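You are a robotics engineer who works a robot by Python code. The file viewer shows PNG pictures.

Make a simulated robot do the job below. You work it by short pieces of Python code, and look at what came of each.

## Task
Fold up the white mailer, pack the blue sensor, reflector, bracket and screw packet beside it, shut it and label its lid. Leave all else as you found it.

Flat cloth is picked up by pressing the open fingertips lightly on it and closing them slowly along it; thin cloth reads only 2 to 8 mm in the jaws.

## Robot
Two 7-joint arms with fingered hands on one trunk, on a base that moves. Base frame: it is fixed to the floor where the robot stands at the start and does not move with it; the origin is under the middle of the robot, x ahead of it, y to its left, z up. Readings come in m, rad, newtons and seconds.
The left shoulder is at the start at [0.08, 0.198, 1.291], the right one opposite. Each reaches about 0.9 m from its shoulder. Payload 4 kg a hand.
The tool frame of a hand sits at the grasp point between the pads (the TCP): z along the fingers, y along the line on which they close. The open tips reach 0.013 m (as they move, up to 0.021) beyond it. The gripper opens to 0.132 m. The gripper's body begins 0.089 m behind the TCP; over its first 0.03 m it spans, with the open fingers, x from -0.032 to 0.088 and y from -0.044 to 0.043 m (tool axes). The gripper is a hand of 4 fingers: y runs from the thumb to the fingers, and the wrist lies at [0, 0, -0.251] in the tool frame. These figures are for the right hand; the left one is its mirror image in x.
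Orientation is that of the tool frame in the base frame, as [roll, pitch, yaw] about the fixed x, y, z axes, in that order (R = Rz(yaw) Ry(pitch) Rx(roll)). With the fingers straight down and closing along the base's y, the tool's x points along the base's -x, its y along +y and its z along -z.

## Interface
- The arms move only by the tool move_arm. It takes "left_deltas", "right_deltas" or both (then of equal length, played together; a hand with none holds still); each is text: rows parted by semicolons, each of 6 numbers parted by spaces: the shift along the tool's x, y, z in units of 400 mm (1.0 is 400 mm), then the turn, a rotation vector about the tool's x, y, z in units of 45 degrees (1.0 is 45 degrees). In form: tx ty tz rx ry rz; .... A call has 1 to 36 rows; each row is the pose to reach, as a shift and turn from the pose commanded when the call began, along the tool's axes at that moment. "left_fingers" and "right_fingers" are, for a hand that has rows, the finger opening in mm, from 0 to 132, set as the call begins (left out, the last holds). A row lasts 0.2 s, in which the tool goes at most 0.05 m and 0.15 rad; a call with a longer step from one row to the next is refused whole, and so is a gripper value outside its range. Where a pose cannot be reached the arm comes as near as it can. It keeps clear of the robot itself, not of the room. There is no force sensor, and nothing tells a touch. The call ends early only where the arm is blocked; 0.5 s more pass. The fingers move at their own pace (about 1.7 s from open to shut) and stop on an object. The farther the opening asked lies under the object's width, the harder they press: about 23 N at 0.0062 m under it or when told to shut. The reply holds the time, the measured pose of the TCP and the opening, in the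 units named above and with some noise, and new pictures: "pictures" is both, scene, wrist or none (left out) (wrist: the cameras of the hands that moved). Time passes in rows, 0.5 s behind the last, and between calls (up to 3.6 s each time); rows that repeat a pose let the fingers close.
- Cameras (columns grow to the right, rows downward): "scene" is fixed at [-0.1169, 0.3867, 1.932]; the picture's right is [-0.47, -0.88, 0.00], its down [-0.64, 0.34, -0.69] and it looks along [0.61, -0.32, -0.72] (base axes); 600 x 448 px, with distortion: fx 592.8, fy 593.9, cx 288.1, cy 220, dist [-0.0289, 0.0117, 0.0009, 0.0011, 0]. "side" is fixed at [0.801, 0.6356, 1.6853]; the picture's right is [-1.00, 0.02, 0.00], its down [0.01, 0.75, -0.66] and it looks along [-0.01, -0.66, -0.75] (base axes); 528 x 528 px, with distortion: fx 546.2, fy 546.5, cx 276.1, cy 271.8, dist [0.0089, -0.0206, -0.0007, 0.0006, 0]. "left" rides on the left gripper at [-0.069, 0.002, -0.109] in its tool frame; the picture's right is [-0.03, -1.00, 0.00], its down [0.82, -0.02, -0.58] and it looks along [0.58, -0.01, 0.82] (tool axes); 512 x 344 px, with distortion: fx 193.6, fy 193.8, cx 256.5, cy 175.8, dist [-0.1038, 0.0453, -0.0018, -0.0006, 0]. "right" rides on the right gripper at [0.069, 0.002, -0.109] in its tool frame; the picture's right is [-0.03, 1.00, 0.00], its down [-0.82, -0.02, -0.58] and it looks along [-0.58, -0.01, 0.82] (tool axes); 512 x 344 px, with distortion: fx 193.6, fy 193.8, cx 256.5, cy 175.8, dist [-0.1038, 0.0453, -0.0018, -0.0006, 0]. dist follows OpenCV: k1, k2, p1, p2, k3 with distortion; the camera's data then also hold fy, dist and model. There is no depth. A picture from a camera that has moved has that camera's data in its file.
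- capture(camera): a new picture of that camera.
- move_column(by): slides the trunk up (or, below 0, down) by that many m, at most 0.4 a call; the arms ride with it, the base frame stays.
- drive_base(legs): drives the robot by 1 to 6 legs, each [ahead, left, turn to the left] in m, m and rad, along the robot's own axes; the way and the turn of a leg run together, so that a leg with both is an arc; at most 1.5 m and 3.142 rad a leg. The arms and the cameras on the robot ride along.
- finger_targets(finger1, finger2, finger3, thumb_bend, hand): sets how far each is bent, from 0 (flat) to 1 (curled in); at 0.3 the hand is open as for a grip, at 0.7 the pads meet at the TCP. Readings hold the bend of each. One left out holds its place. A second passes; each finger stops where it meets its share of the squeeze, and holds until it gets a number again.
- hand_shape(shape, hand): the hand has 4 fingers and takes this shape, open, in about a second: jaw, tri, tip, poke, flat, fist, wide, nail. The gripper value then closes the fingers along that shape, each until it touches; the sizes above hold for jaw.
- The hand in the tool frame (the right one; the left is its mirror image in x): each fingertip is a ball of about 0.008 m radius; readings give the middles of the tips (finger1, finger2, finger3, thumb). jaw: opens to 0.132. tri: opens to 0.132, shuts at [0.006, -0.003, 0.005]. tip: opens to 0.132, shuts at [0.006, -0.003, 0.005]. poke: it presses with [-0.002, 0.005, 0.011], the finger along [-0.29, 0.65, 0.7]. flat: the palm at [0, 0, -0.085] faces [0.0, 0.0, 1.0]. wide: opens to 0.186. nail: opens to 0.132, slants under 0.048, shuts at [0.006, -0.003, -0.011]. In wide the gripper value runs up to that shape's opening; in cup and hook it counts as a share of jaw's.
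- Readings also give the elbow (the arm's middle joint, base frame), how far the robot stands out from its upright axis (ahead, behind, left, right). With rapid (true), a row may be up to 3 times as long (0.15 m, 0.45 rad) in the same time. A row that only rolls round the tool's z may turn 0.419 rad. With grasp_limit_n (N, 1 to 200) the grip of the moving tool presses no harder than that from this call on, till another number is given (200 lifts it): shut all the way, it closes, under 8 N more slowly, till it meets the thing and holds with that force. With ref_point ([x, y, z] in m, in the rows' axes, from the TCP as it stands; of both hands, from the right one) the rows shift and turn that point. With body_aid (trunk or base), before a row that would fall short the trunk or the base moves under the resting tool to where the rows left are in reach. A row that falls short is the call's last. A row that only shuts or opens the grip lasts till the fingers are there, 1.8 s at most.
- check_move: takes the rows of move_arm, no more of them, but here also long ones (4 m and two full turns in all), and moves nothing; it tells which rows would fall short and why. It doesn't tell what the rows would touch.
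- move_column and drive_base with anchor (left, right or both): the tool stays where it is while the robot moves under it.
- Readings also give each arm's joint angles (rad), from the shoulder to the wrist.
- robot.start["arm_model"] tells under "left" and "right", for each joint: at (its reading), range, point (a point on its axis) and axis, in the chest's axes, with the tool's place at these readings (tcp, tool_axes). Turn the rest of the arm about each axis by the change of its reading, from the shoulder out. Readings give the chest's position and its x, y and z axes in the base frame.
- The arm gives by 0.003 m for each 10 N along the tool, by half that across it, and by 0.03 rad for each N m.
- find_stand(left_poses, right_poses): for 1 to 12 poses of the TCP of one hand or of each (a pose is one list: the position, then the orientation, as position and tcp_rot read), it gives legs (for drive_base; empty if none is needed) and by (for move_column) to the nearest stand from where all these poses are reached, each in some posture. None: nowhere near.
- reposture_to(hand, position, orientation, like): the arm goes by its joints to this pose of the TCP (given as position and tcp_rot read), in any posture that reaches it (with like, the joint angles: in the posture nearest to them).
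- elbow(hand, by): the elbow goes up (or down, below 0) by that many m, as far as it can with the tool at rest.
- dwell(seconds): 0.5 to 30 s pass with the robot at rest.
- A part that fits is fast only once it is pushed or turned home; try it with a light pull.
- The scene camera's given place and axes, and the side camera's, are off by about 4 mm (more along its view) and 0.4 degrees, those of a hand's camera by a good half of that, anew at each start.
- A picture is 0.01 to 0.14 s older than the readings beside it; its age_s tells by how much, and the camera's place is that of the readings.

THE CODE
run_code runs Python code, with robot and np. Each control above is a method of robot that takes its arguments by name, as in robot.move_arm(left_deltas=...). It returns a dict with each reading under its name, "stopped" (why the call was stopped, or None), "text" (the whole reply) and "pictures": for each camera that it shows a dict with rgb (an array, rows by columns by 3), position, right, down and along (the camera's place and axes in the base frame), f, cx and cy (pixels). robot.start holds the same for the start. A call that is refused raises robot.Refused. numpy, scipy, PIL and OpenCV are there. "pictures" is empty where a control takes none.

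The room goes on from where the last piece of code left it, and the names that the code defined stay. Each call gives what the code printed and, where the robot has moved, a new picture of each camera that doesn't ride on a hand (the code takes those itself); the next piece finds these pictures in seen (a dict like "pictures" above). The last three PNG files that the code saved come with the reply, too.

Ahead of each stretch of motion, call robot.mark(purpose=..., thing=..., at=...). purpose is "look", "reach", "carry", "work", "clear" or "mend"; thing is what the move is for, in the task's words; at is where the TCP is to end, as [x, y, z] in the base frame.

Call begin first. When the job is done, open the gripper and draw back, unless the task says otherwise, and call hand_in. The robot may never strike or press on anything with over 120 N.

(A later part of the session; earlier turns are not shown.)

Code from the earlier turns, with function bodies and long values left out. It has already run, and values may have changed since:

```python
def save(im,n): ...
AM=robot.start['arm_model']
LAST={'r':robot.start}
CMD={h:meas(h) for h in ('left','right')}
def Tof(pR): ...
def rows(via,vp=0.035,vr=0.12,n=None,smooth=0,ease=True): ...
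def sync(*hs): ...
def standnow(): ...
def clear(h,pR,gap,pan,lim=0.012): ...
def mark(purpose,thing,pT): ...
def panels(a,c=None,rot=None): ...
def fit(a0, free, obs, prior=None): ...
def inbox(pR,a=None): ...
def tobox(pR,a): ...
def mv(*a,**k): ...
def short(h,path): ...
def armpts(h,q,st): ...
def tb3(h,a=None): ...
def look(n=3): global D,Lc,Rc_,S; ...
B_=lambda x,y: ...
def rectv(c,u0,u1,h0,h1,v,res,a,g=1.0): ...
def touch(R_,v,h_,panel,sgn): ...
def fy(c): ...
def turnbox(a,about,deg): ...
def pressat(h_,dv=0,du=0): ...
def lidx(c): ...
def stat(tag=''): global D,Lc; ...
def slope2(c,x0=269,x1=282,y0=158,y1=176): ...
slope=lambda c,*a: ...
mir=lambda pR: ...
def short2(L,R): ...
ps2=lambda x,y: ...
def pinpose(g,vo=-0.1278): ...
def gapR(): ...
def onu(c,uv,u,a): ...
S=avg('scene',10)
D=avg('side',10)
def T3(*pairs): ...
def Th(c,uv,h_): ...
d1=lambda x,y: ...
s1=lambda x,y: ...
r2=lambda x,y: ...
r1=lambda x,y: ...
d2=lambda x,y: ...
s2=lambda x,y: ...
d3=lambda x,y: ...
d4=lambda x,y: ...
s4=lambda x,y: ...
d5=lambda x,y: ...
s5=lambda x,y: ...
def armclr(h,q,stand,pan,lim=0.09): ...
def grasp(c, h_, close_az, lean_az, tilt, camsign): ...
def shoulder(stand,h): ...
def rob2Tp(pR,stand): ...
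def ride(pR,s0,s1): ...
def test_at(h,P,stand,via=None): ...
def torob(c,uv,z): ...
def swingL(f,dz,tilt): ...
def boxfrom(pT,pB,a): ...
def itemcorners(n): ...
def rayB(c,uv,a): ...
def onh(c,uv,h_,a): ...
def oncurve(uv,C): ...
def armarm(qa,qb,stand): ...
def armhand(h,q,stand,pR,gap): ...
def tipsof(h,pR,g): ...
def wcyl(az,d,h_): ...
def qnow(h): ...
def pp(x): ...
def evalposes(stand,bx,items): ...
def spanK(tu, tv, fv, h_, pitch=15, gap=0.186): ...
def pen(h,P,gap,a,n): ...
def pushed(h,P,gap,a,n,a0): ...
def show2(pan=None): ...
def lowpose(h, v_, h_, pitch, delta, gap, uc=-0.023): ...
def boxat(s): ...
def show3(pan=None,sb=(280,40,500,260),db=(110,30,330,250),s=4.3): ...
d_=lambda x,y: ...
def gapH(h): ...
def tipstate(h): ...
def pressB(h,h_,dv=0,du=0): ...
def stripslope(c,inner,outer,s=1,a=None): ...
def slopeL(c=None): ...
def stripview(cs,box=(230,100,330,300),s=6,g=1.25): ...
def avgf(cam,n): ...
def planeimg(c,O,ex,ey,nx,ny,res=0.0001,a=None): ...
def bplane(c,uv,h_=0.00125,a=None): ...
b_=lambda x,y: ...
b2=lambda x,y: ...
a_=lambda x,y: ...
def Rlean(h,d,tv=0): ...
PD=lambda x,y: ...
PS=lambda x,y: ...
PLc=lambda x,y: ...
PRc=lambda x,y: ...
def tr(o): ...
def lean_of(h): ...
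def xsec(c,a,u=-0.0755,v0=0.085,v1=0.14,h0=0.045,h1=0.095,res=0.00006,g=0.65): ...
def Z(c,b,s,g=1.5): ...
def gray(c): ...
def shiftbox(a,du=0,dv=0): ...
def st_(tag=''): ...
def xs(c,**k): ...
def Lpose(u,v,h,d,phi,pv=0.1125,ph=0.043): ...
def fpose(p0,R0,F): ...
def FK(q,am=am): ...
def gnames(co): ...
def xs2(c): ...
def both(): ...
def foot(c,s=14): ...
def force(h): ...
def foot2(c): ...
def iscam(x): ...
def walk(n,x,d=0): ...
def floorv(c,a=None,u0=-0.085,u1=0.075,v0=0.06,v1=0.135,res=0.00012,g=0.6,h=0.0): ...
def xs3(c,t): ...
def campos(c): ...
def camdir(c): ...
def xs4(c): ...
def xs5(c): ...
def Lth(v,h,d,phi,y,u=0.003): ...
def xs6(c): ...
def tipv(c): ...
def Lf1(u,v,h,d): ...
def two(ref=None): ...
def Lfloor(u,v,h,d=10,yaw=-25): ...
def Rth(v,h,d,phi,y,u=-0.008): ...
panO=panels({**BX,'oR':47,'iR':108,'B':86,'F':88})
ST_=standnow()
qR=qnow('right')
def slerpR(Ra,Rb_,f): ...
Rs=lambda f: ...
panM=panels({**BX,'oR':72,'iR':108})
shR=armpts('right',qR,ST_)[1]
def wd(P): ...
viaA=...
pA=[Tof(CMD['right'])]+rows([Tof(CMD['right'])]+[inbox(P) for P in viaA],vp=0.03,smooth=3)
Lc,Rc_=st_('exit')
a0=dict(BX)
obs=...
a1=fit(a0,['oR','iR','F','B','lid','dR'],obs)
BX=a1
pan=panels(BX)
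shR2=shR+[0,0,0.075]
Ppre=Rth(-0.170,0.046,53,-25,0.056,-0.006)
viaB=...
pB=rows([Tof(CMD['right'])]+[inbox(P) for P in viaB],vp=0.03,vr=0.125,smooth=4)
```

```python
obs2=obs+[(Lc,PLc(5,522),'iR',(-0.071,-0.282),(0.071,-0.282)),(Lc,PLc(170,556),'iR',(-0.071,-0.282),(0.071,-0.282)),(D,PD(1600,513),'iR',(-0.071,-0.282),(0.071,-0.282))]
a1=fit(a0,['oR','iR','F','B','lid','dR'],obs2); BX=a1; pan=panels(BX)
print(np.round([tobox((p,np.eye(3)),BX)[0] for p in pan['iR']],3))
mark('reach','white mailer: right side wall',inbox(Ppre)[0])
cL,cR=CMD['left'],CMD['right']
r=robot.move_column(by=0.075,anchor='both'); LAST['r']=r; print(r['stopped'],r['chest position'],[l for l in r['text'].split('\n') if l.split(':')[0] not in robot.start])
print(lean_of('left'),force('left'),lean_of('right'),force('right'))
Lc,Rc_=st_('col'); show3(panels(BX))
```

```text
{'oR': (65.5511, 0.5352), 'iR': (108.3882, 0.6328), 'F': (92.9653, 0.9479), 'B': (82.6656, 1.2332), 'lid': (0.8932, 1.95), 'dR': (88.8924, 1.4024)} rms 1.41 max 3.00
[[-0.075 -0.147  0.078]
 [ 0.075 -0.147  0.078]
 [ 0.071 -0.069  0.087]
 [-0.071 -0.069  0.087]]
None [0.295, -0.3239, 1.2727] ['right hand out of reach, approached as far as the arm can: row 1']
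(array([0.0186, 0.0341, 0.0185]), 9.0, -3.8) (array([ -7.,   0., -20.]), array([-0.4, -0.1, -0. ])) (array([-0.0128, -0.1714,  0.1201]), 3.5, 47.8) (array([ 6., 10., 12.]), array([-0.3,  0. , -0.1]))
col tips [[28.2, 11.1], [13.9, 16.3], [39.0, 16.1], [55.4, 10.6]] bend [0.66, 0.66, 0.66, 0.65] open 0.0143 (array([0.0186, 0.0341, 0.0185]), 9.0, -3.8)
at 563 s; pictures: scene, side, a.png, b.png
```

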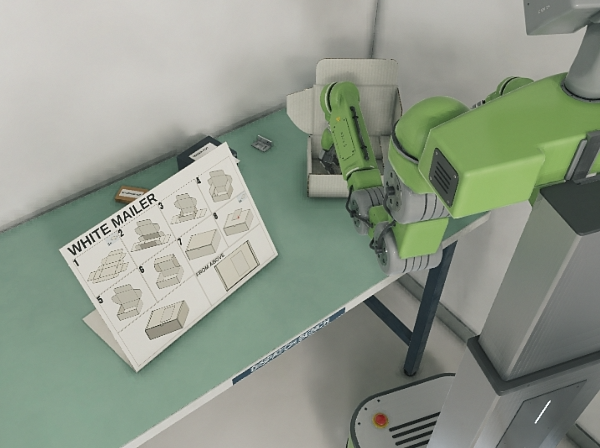

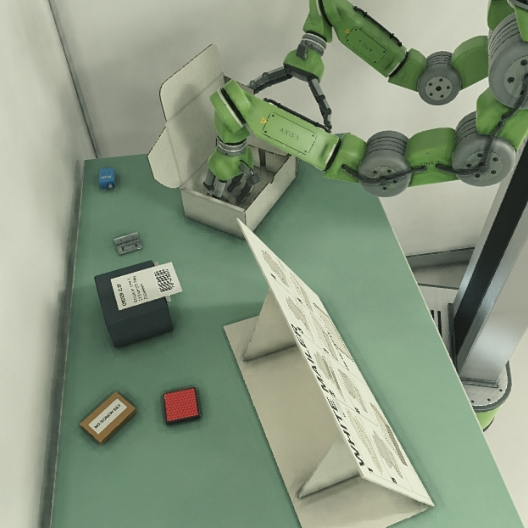

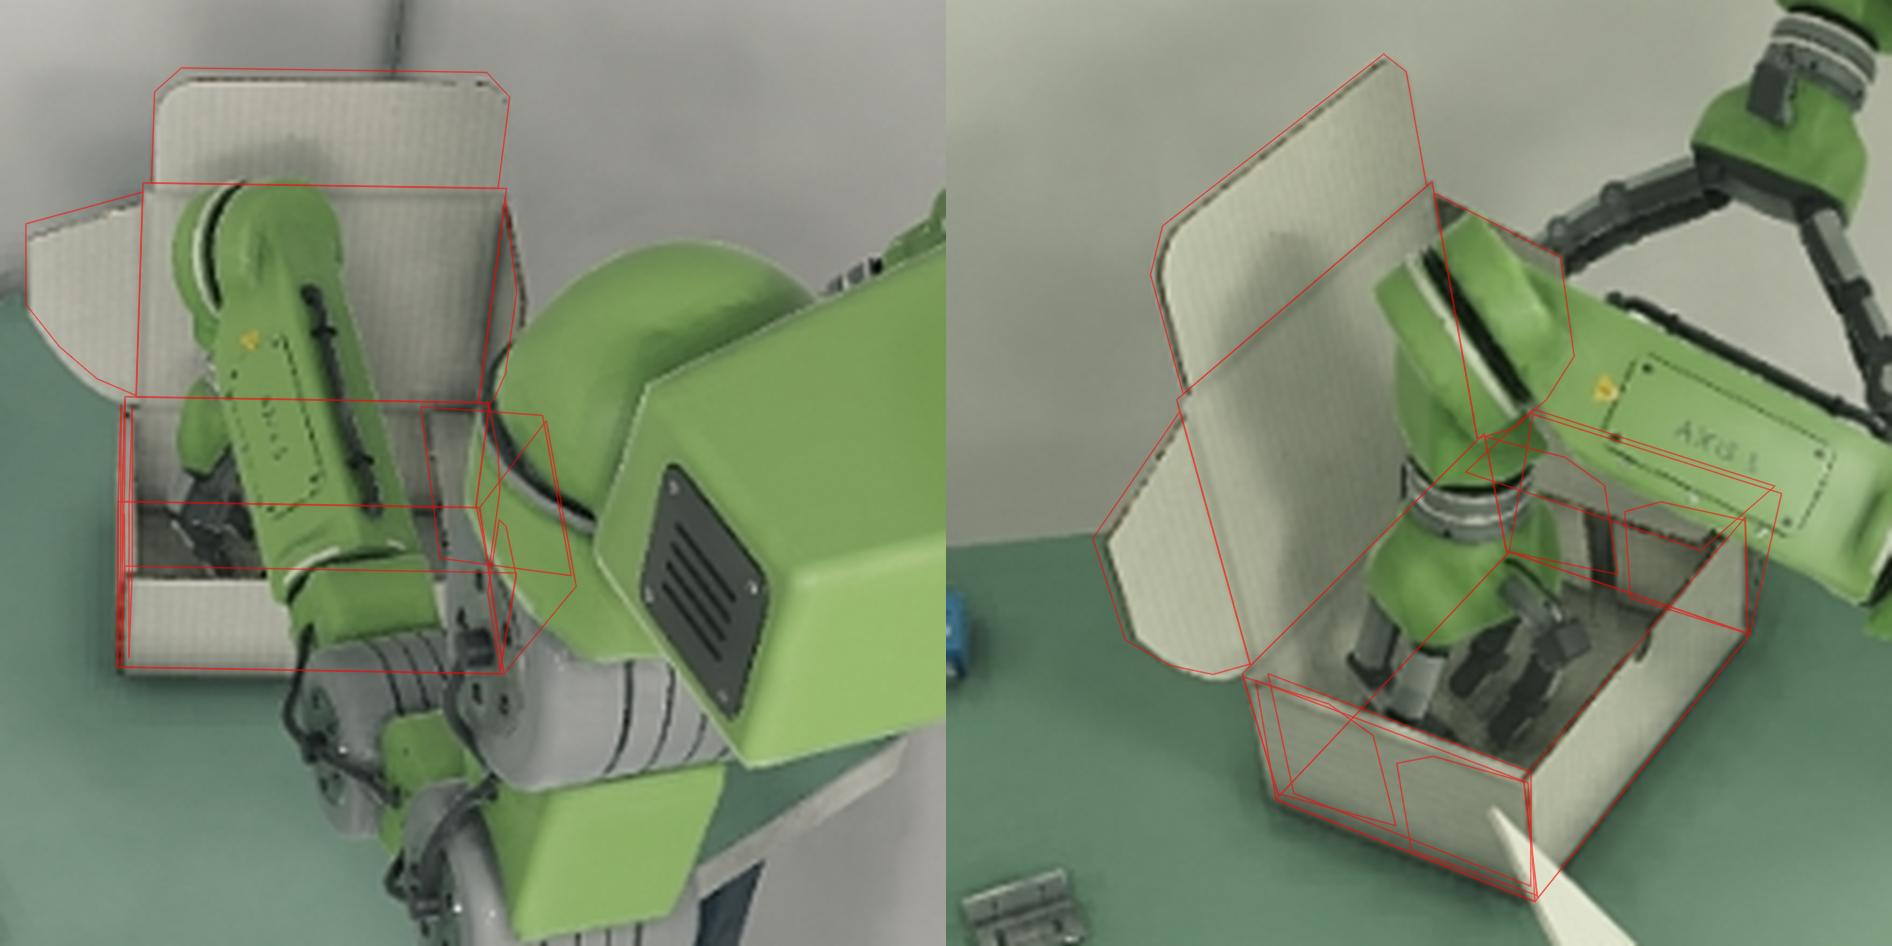

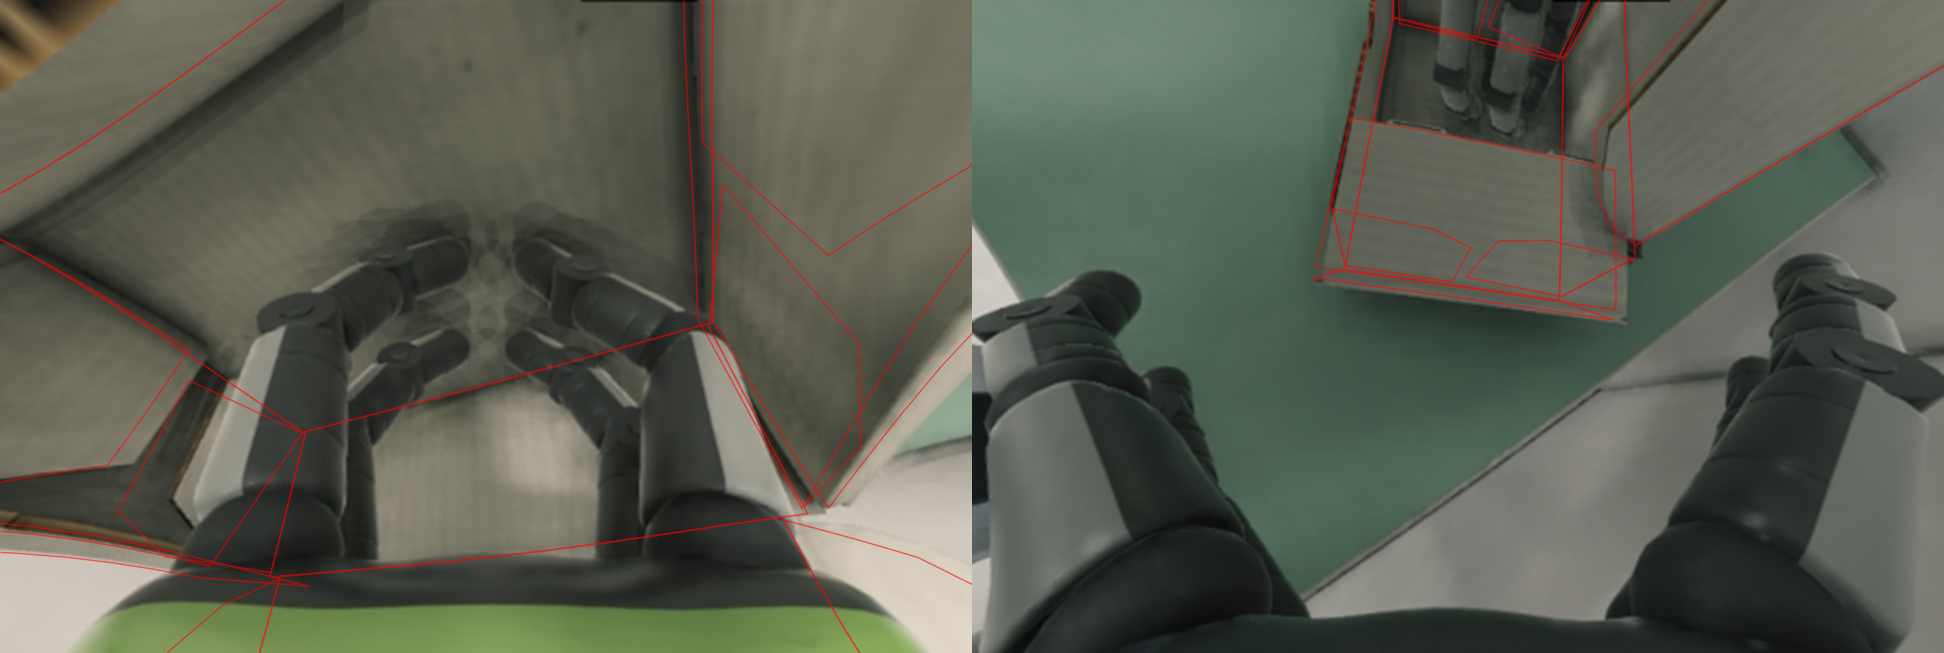

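```python
print(np.round(AM['right']['range'],2), qnow('right'))
r=robot.move_column(by=0.07,anchor='left'); LAST['r']=r; print(r['stopped'],r['chest position'],[l for l in r['text'].split('\n') if l.split(':')[0] not in robot.start])
sync('right')
print(lean_of('left'),force('left'),lean_of('right'),qnow('left'))
Lc,Rc_=st_('col'); show3(panels(BX))
```

```text
[[-1.87  1.87]
 [-1.15  2.16]
 [-0.45  1.66]
 [ 0.03  2.57]
 [-2.86  2.86]
 [-2.86  2.86]
 [-3.    3.  ]] [ 0.106 -0.459  1.117  1.471  1.566 -2.171  1.119]
None [0.296, -0.3234, 1.3374] []
(array([0.02  , 0.0347, 0.0203]), 8.9, -3.9) (array([-17.,  -3., -27.]), array([-0.3, -0.2, -0. ])) (array([-0.0132, -0.1709,  0.1912]), 3.3, 47.8) [-0.099  0.112  0.75   0.93   0.784 -2.037 -1.555]
col tips [[27.9, 11.2], [14.4, 18.1], [39.5, 17.9], [55.9, 12.4]] bend [0.65, 0.66, 0.66, 0.66] open 0.0129 (array([0.02  , 0.0347, 0.0203]), 8.9, -3.9)
at 565 s; pictures: scene, side, a.png, b.png
```

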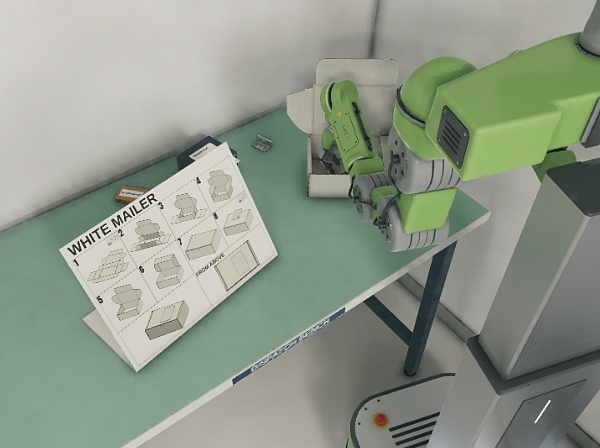

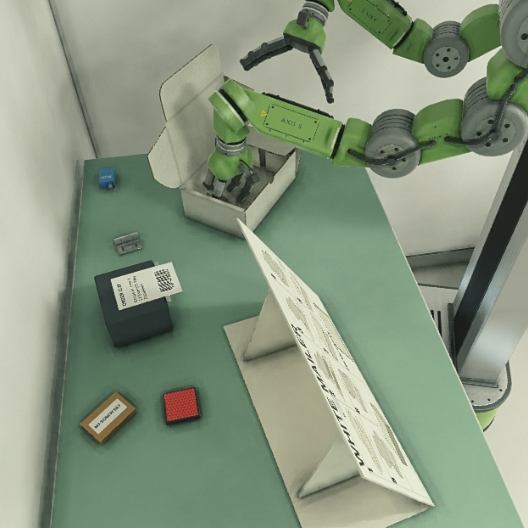

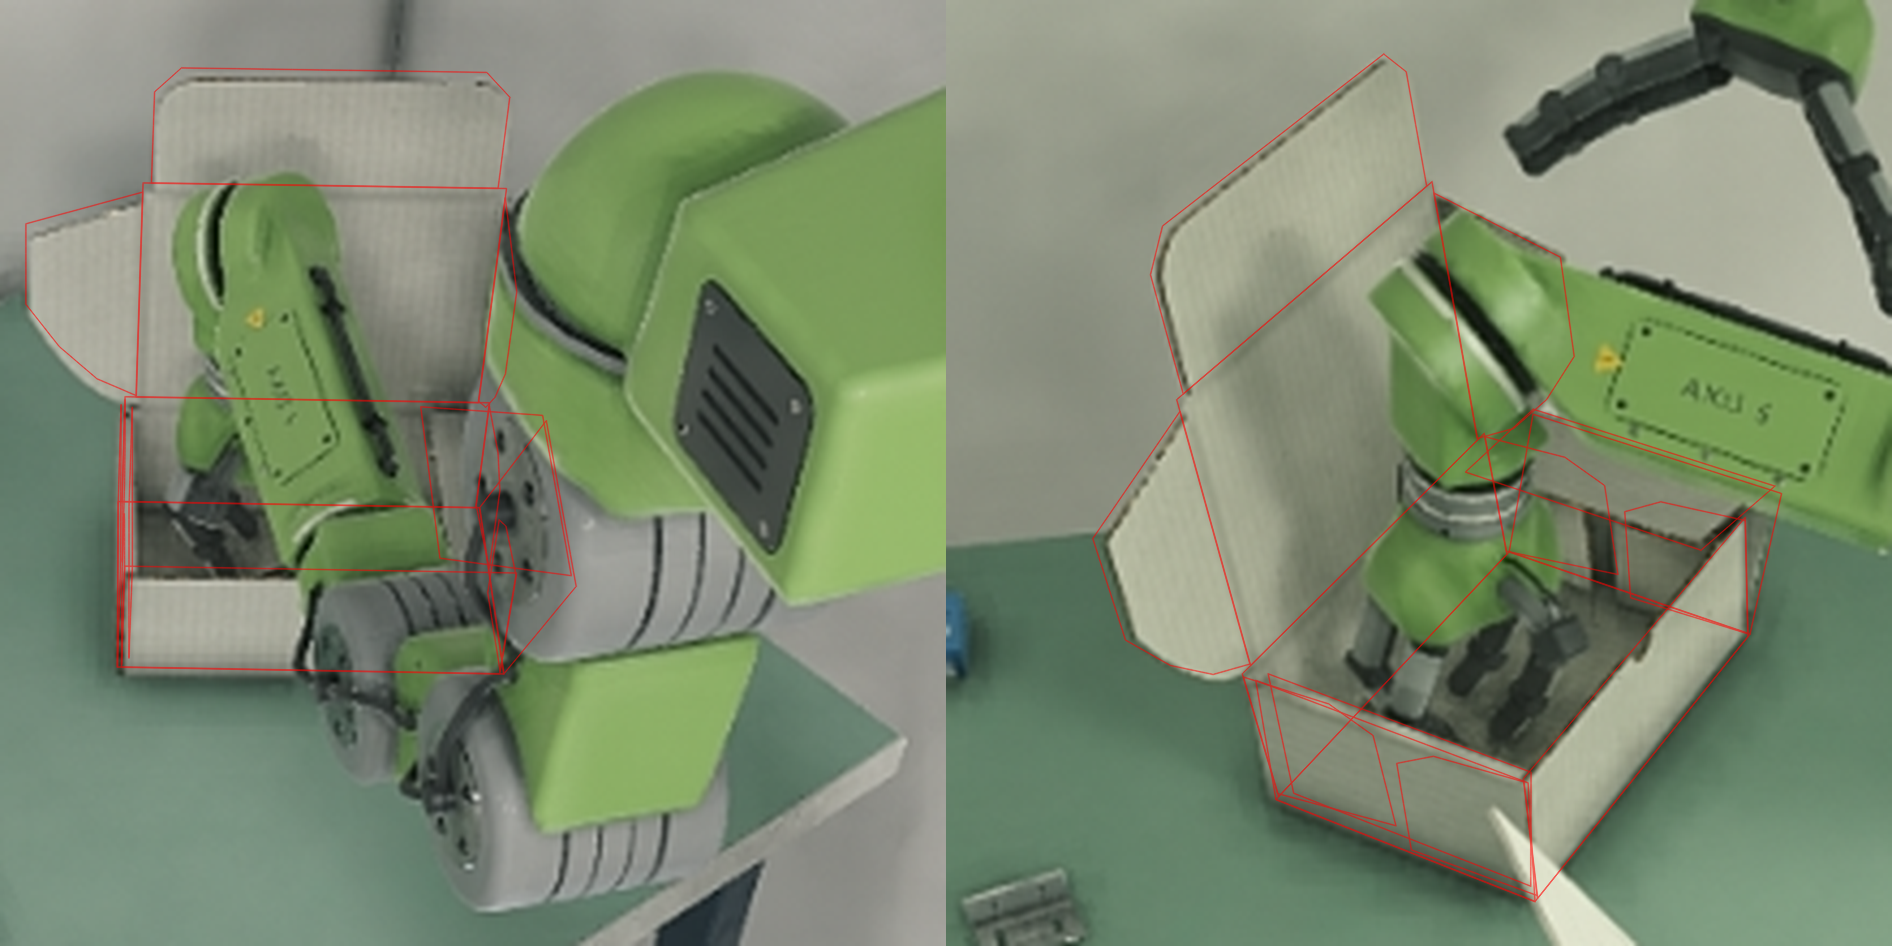

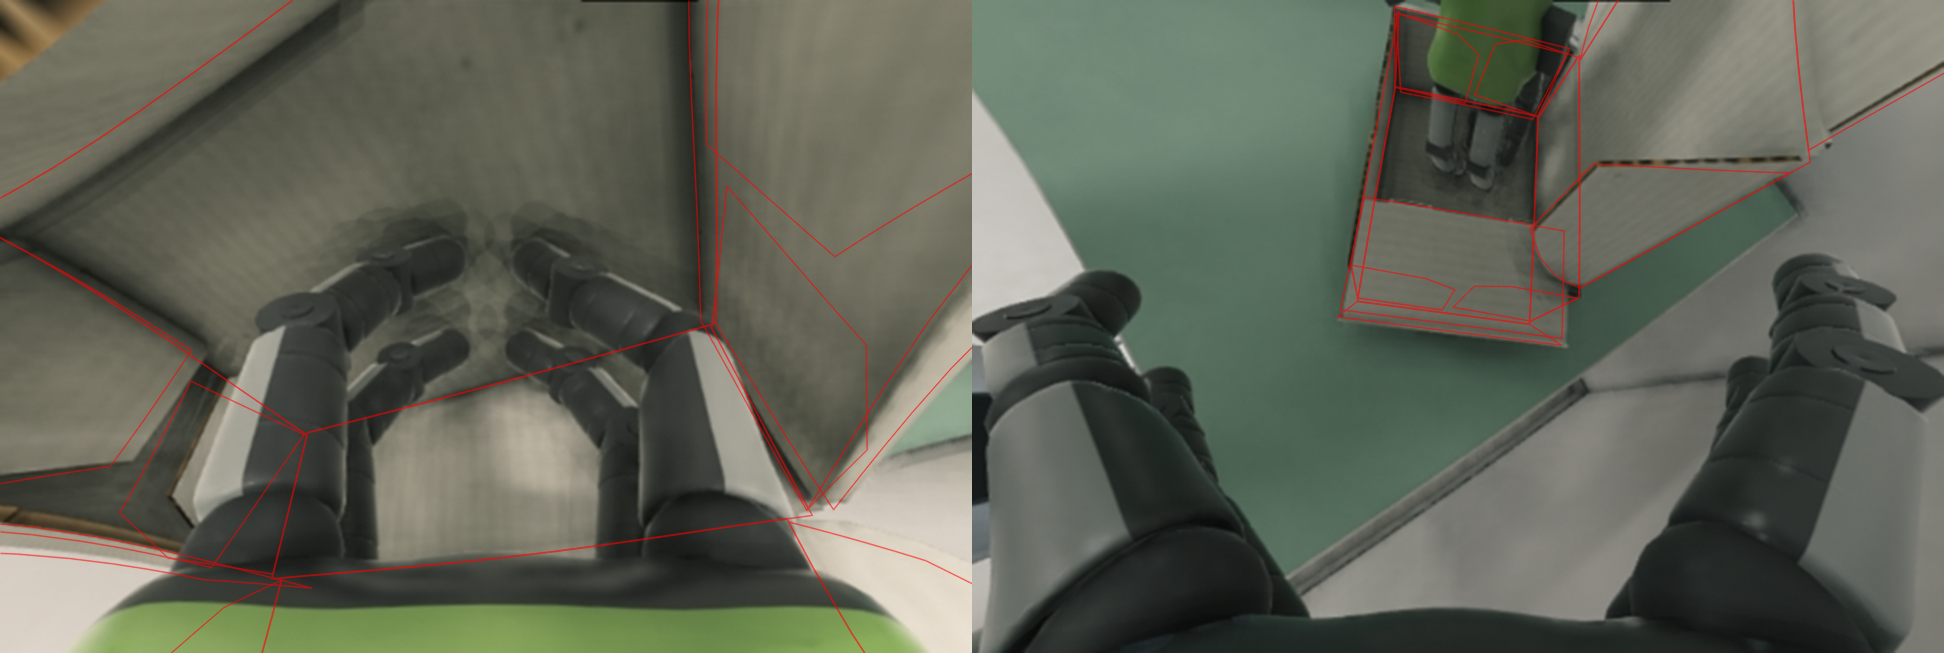

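```python
ST_=standnow(); qR=qnow('right')
Ppre=(np.array([0.001,-0.129,0.0862]),Rth(-0.1795,0.0415,53,-25,0.064)[1])
viaB=[(np.array([-0.030,-0.170,0.150]),Rs(0.33)),(np.array([-0.042,-0.158,0.128]),Rs(0.66)),(np.array([-0.028,-0.143,0.114]),Rs(0.93)),(np.array([-0.008,-0.133,0.098]),Rs(1)),Ppre]
pB=rows([Tof(CMD['right'])]+[inbox(P) for P in viaB],vp=0.03,vr=0.125,smooth=4)
for i,P in enumerate(pB):
    g=max(0.118,0.186-0.07*0.2*(i+1)); print('B',i,np.round(tobox(P,BX)[0],3),round(np.linalg.norm(P[0]-0.251*P[1][:,2]-shR2),3),clear('right',P,g,pan,0.012))
t=short('right',pB); print(t)
if t.startswith('every'):
    PL=Tof(CMD['left']); PL=(PL[0]-[0,0,0.0015],PL[1])
    mv(R=pB,L=[PL],rf=118)
    look(4); print(np.round(tb3('right')*1000,1).tolist(),lean_of('right'),lean_of('left'),force('left')); show3(panels(BX))
```

```text
B 0 [-0.016 -0.171  0.185] 0.356 []
B 1 [-0.02  -0.171  0.174] 0.347 []
B 2 [-0.025 -0.17   0.162] 0.338 []
B 3 [-0.029 -0.17   0.152] 0.33 []
B 4 [-0.032 -0.168  0.146] 0.323 []
B 5 [-0.034 -0.166  0.142] 0.317 []
B 6 [-0.036 -0.164  0.139] 0.312 []
B 7 [-0.038 -0.162  0.135] 0.31 []
B 8 [-0.041 -0.159  0.131] 0.309 []
B 9 [-0.041 -0.157  0.127] 0.311 []
B 10 [-0.038 -0.154  0.124] 0.317 []
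B 11 [-0.035 -0.15   0.121] 0.324 []
B 12 [-0.032 -0.147  0.118] 0.333 []
B 13 [-0.028 -0.144  0.115] 0.344 []
B 14 [-0.016 -0.137  0.104] 0.366 []
B 15 [-0.004 -0.131  0.093] 0.384 ['iR/tip 10']
B 16 [ 0.001 -0.129  0.086] 0.392 ['iR/tip 5']
every row is in reach
TEXT ["left joints allow a turn about the tool's z of: [1.396, -4.712]", "right joints allow a turn about the tool's z of: [2.793, -3.142]"]
rows 17 clock 568.5
left T [ 0.2226 -0.025   0.0191] err mm [ 1.3 -2.5  7.8] deg [ 0.4 -0.1  0. ] open 0.0138 q [-0.101, 0.115, 0.749, 0.927, 0.784, -2.035, -1.553]
right T [ 0.1044 -0.1358  0.0857] err mm [ 1.2  0.4 -0.5] deg [ 0.   0.1 -0.2] open 0.1169 q [-0.679, -0.426, 0.532, 1.763, -0.295, -1.309, 0.103]
[[-5.1, -60.5, 96.9], [17.2, -71.6, 124.5], [15.8, -193.5, 67.0], [-6.6, -181.4, 40.5]] (array([ 0.0017, -0.1279,  0.0857]), 55.6, 14.5) (array([0.0206, 0.033 , 0.0191]), 8.9, -3.9) (array([-21.,   9., -28.]), array([-0.3, -0.2, -0. ]))
at 568 s; pictures: scene, side, a.png, b.png
```

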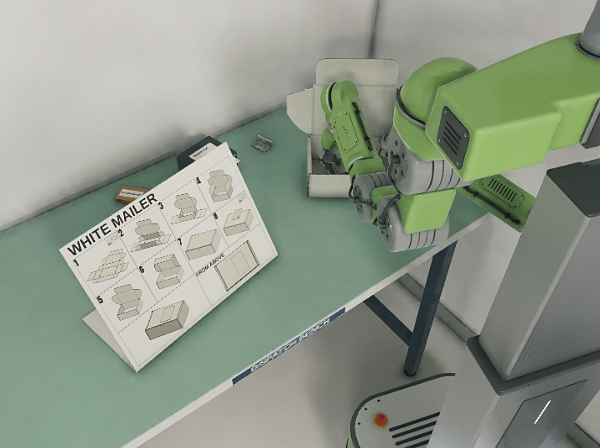

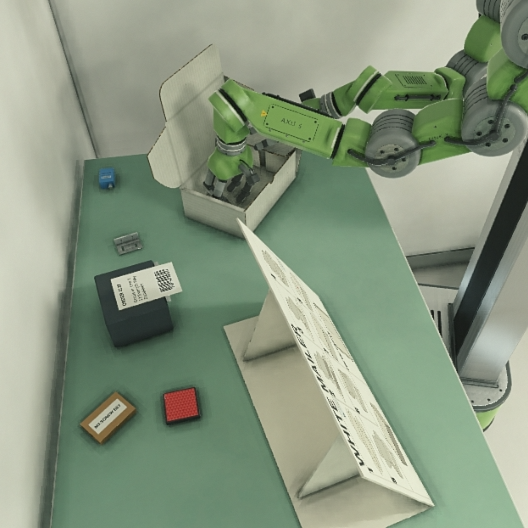

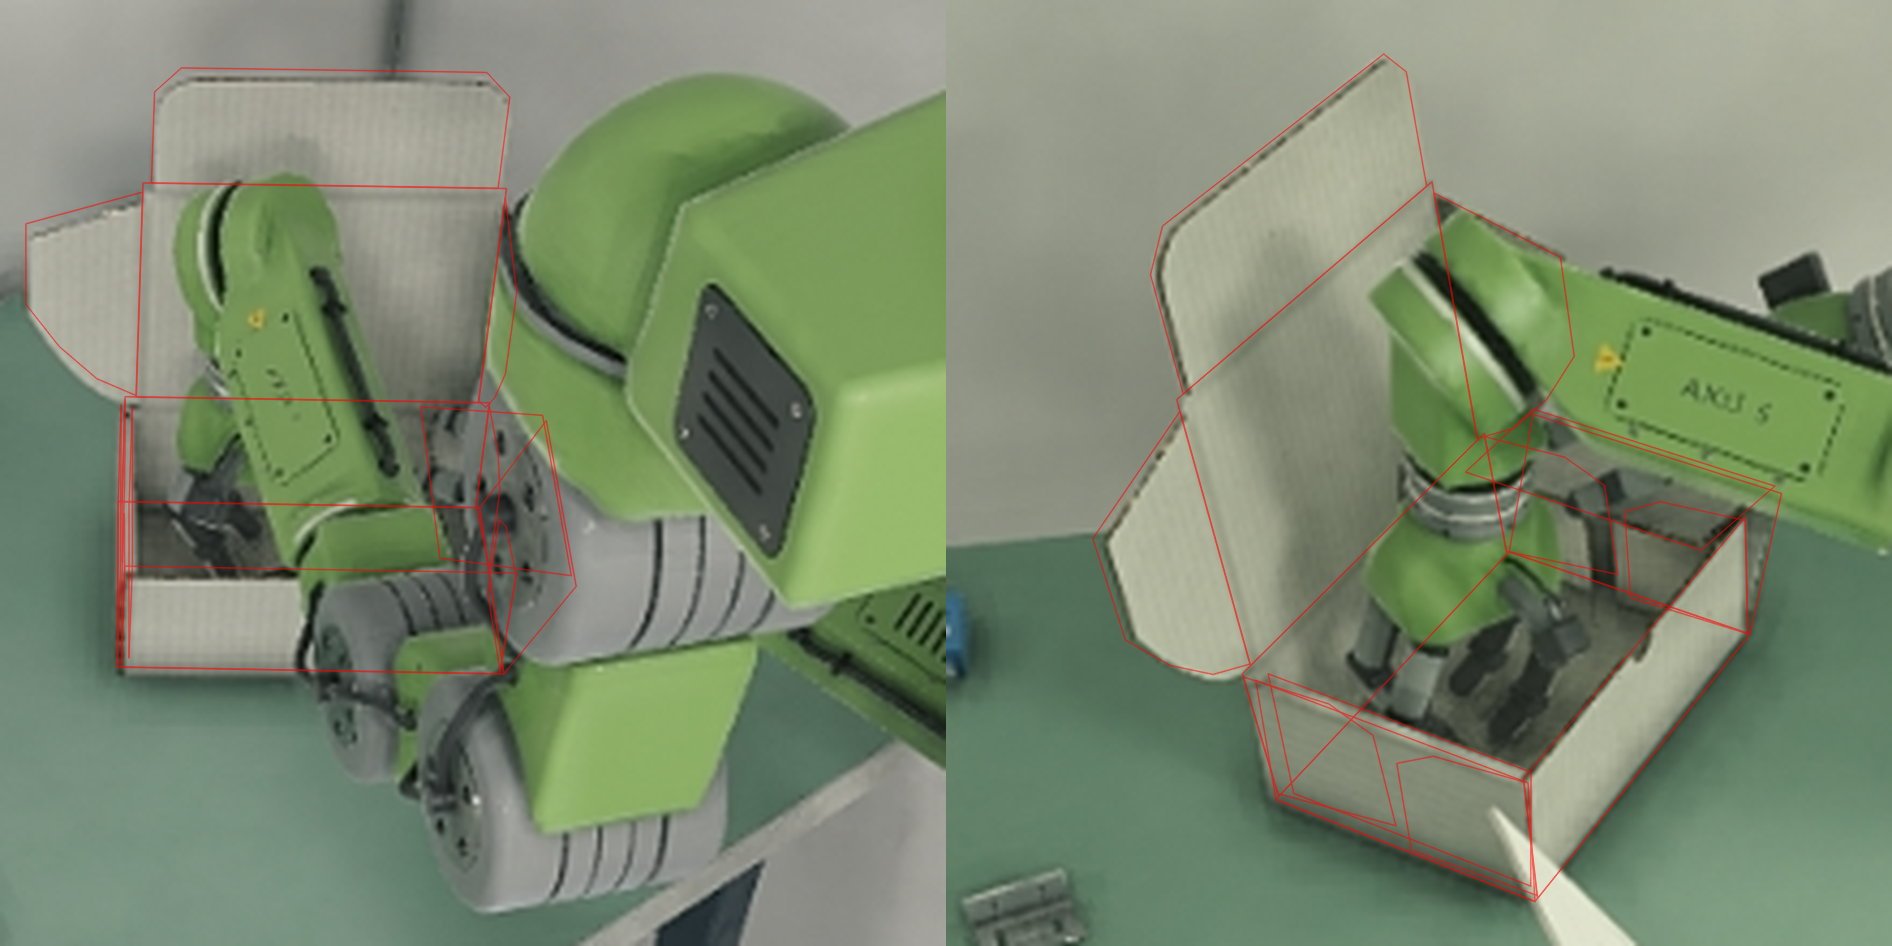

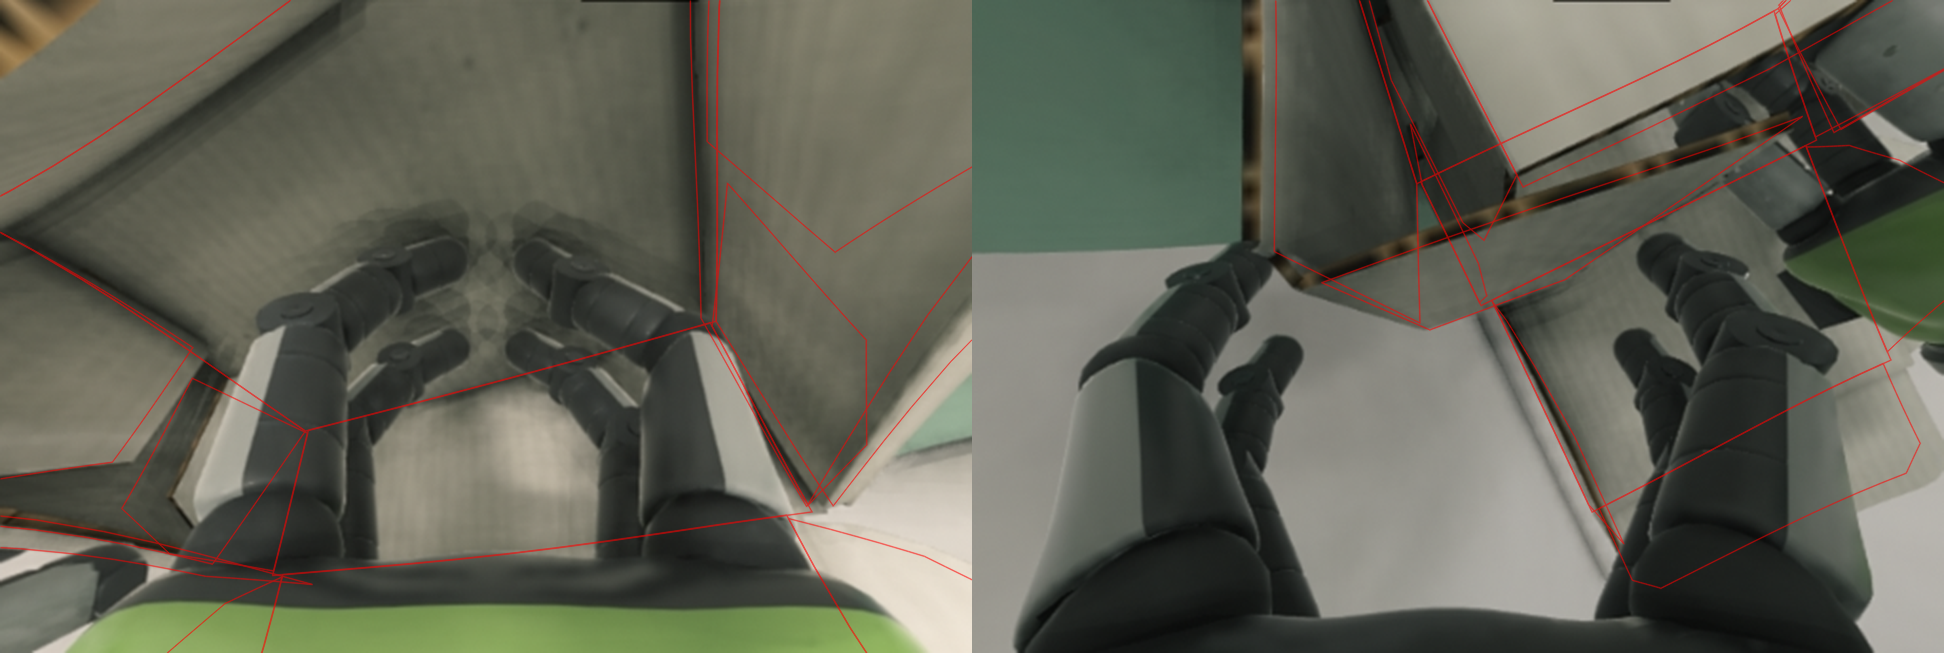

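```python
mark('work','white mailer: right side wall rolled over the ears',Tof(CMD['right'])[0])
LAST['r']=robot.finger_targets(thumb_bend=0.69,finger2=0.712,hand='right')
print(LAST['r']['right_fingertips'],LAST['r']['right_bend'])
def str_(tag=''):
    look(4); print(tag,'tips',np.round(tb3('right')[:,1:]*1000,1).tolist(),'tool',LAST['r']['right_fingertips'],'bend',LAST['r']['right_bend'],lean_of('right'),force('right')[0],campos(Rc_))
def xsR(c,v0=-0.145,v1=-0.085,h0=0.06,h1=0.105,res=0.00007): return xsec(c,BX,u=-0.074,v0=v0,v1=v1,h0=h0,h1=h1,res=res)
```

```text
[[0.0188, 0.0658, 0.0054], [-0.018, 0.0233, 0.0072], [-0.0173, -0.0673, 0.0051], [0.019, 0.003, -0.0009]] [0.35, 0.6, 0.34, 0.76]
at 570 s; pictures: scene, side
```

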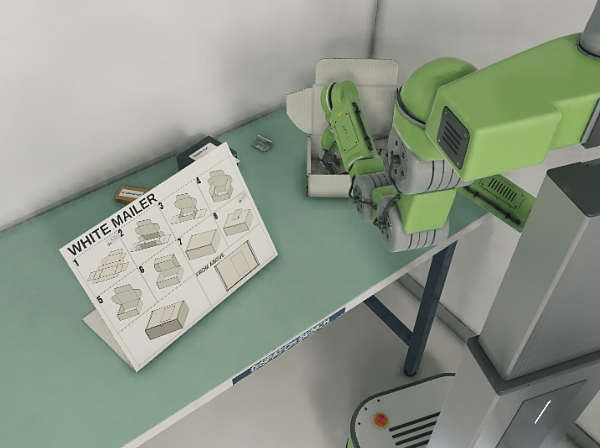

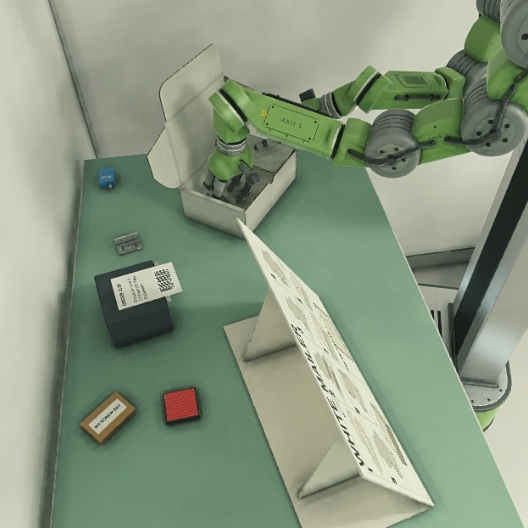

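```python
LAST['r']=robot.dwell(seconds=0.5)
str_('thumb'); save(xsR(Rc_),'c.png'); show3()
```

```text
thumb tips [[-61.1, 96.8], [-127.1, 99.9], [-194.1, 66.7], [-145.7, 52.9]] tool [[0.0188, 0.0658, 0.0054], [-0.0188, 0.0074, 0.0042], [-0.0173, -0.0673, 0.0051], [0.0205, -0.0294, 0.0099]] bend [0.35, 0.71, 0.34, 0.64] (array([ 0.0011, -0.1285,  0.0855]), 55.5, 14.6) [ 1. -3.  4.] [-125.2 -132.5   95.2]
at 571 s; pictures: scene, side, c.png, a.png, b.png
```

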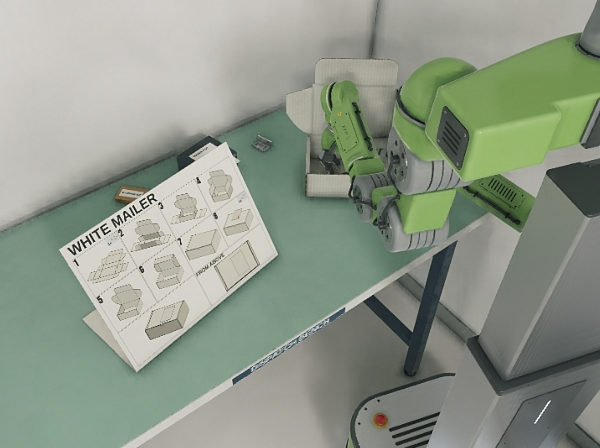

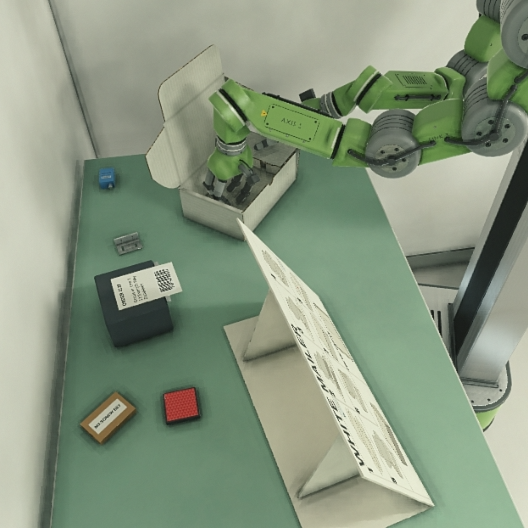

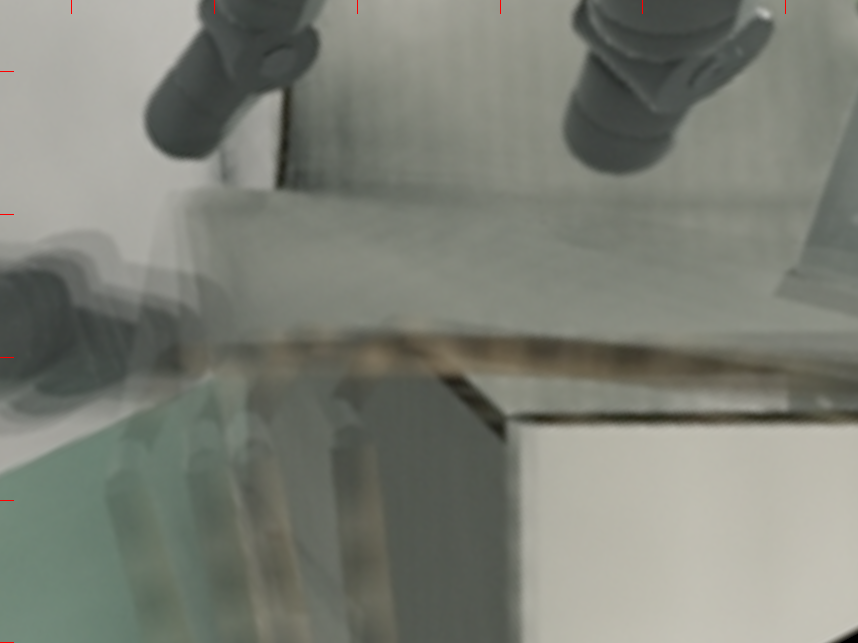

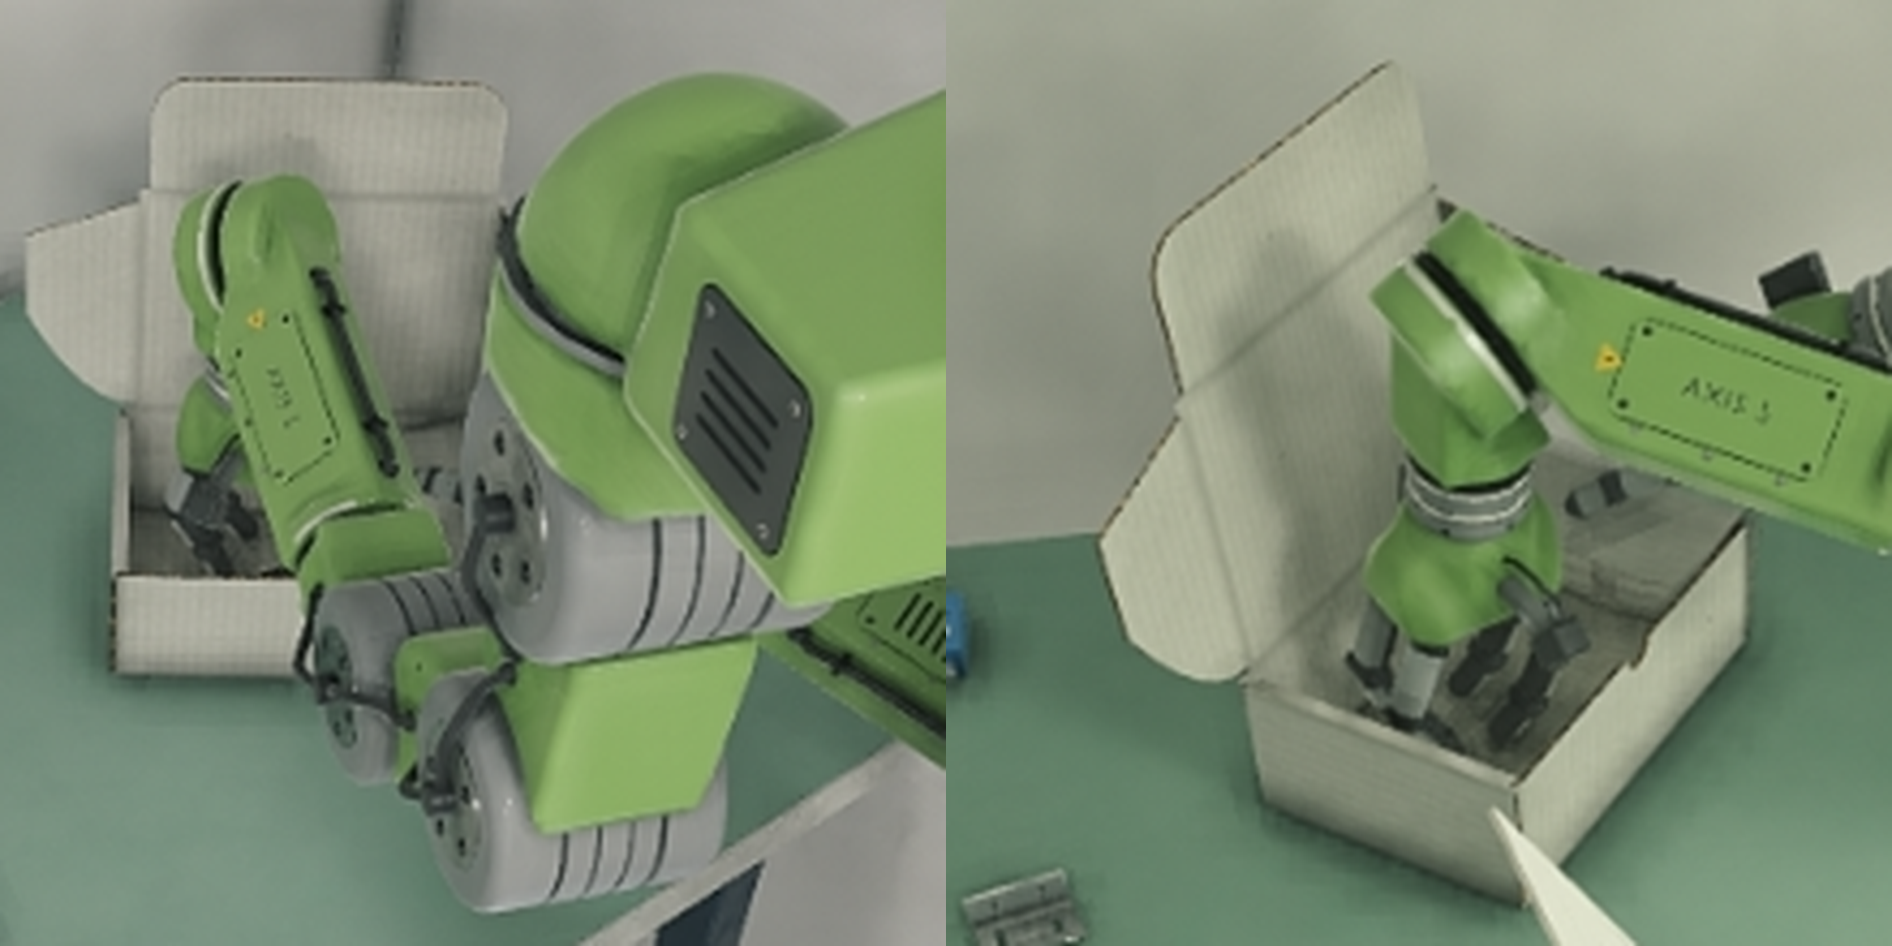

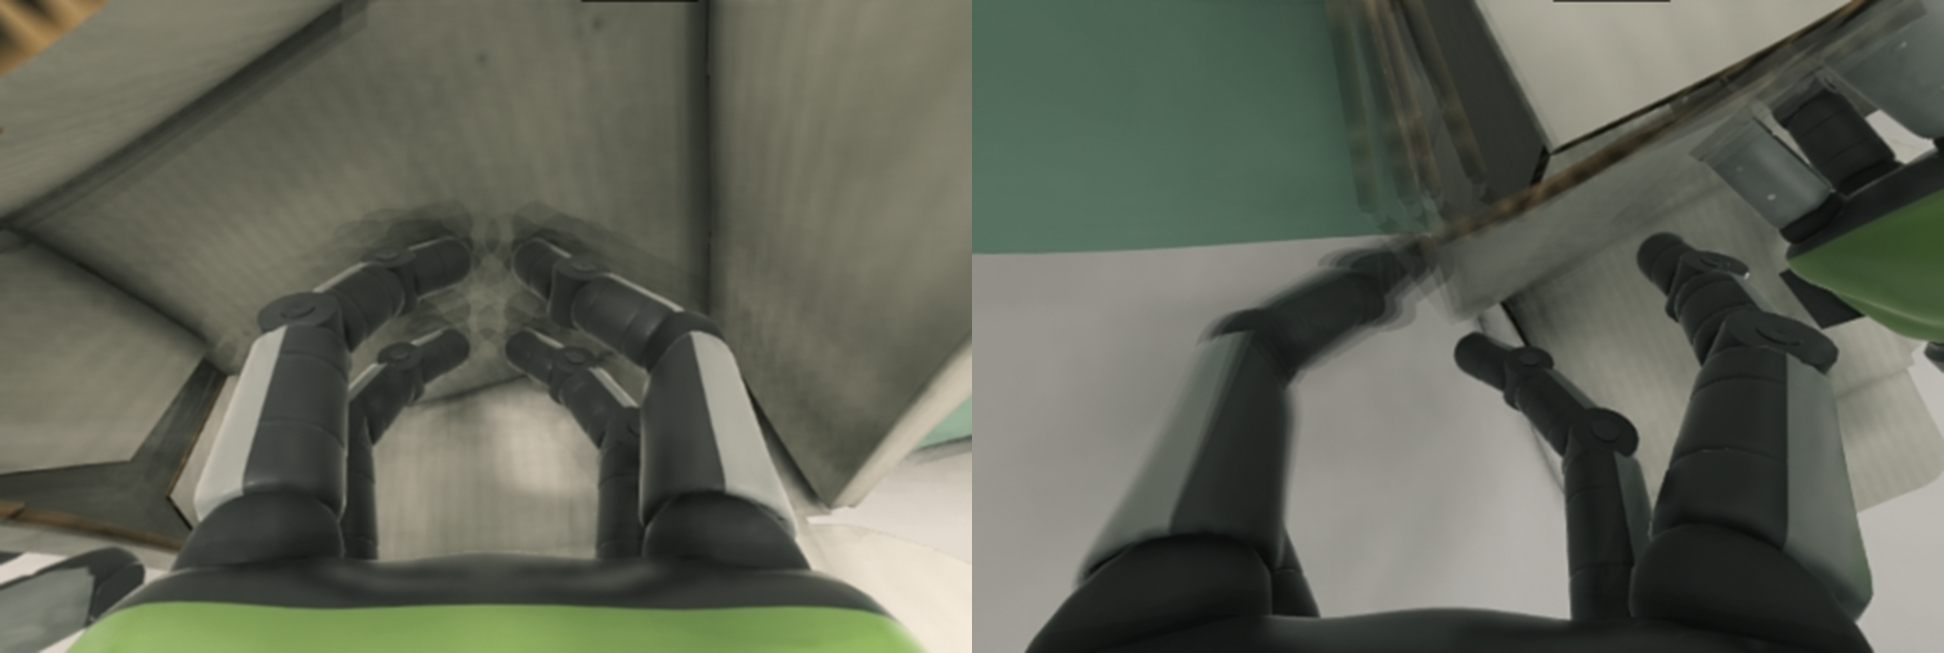

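```python
LAST['r']=robot.dwell(seconds=1.0)
str_('thumb2'); save(xsR(Rc_),'c.png'); show3(panels(BX)); print(lean_of('left'),force('left'),tb3('left'))
```

```text
thumb2 tips [[-61.8, 97.0], [-128.6, 99.2], [-194.7, 66.9], [-128.6, 67.3]] tool [[0.0188, 0.0658, 0.0054], [-0.0181, 0.0063, 0.004], [-0.0173, -0.0673, 0.0051], [0.0178, -0.0073, 0.0045]] bend [0.35, 0.71, 0.34, 0.7] (array([ 0.0019, -0.1292,  0.0857]), 55.5, 14.6) [-3.  2.  2.] [-125.3 -132.7   95.4]
(array([0.0195, 0.0333, 0.0189]), 8.6, -3.8) (array([-14.,   6., -27.]), array([-0.4, -0.5, -0. ])) [[-0.002   0.0267  0.0108]
 [ 0.0308  0.013   0.0166]
 [ 0.0425  0.0381  0.0164]
 [ 0.0097  0.0551  0.0108]]
at 573 s; pictures: scene, side, c.png, a.png, b.png
```

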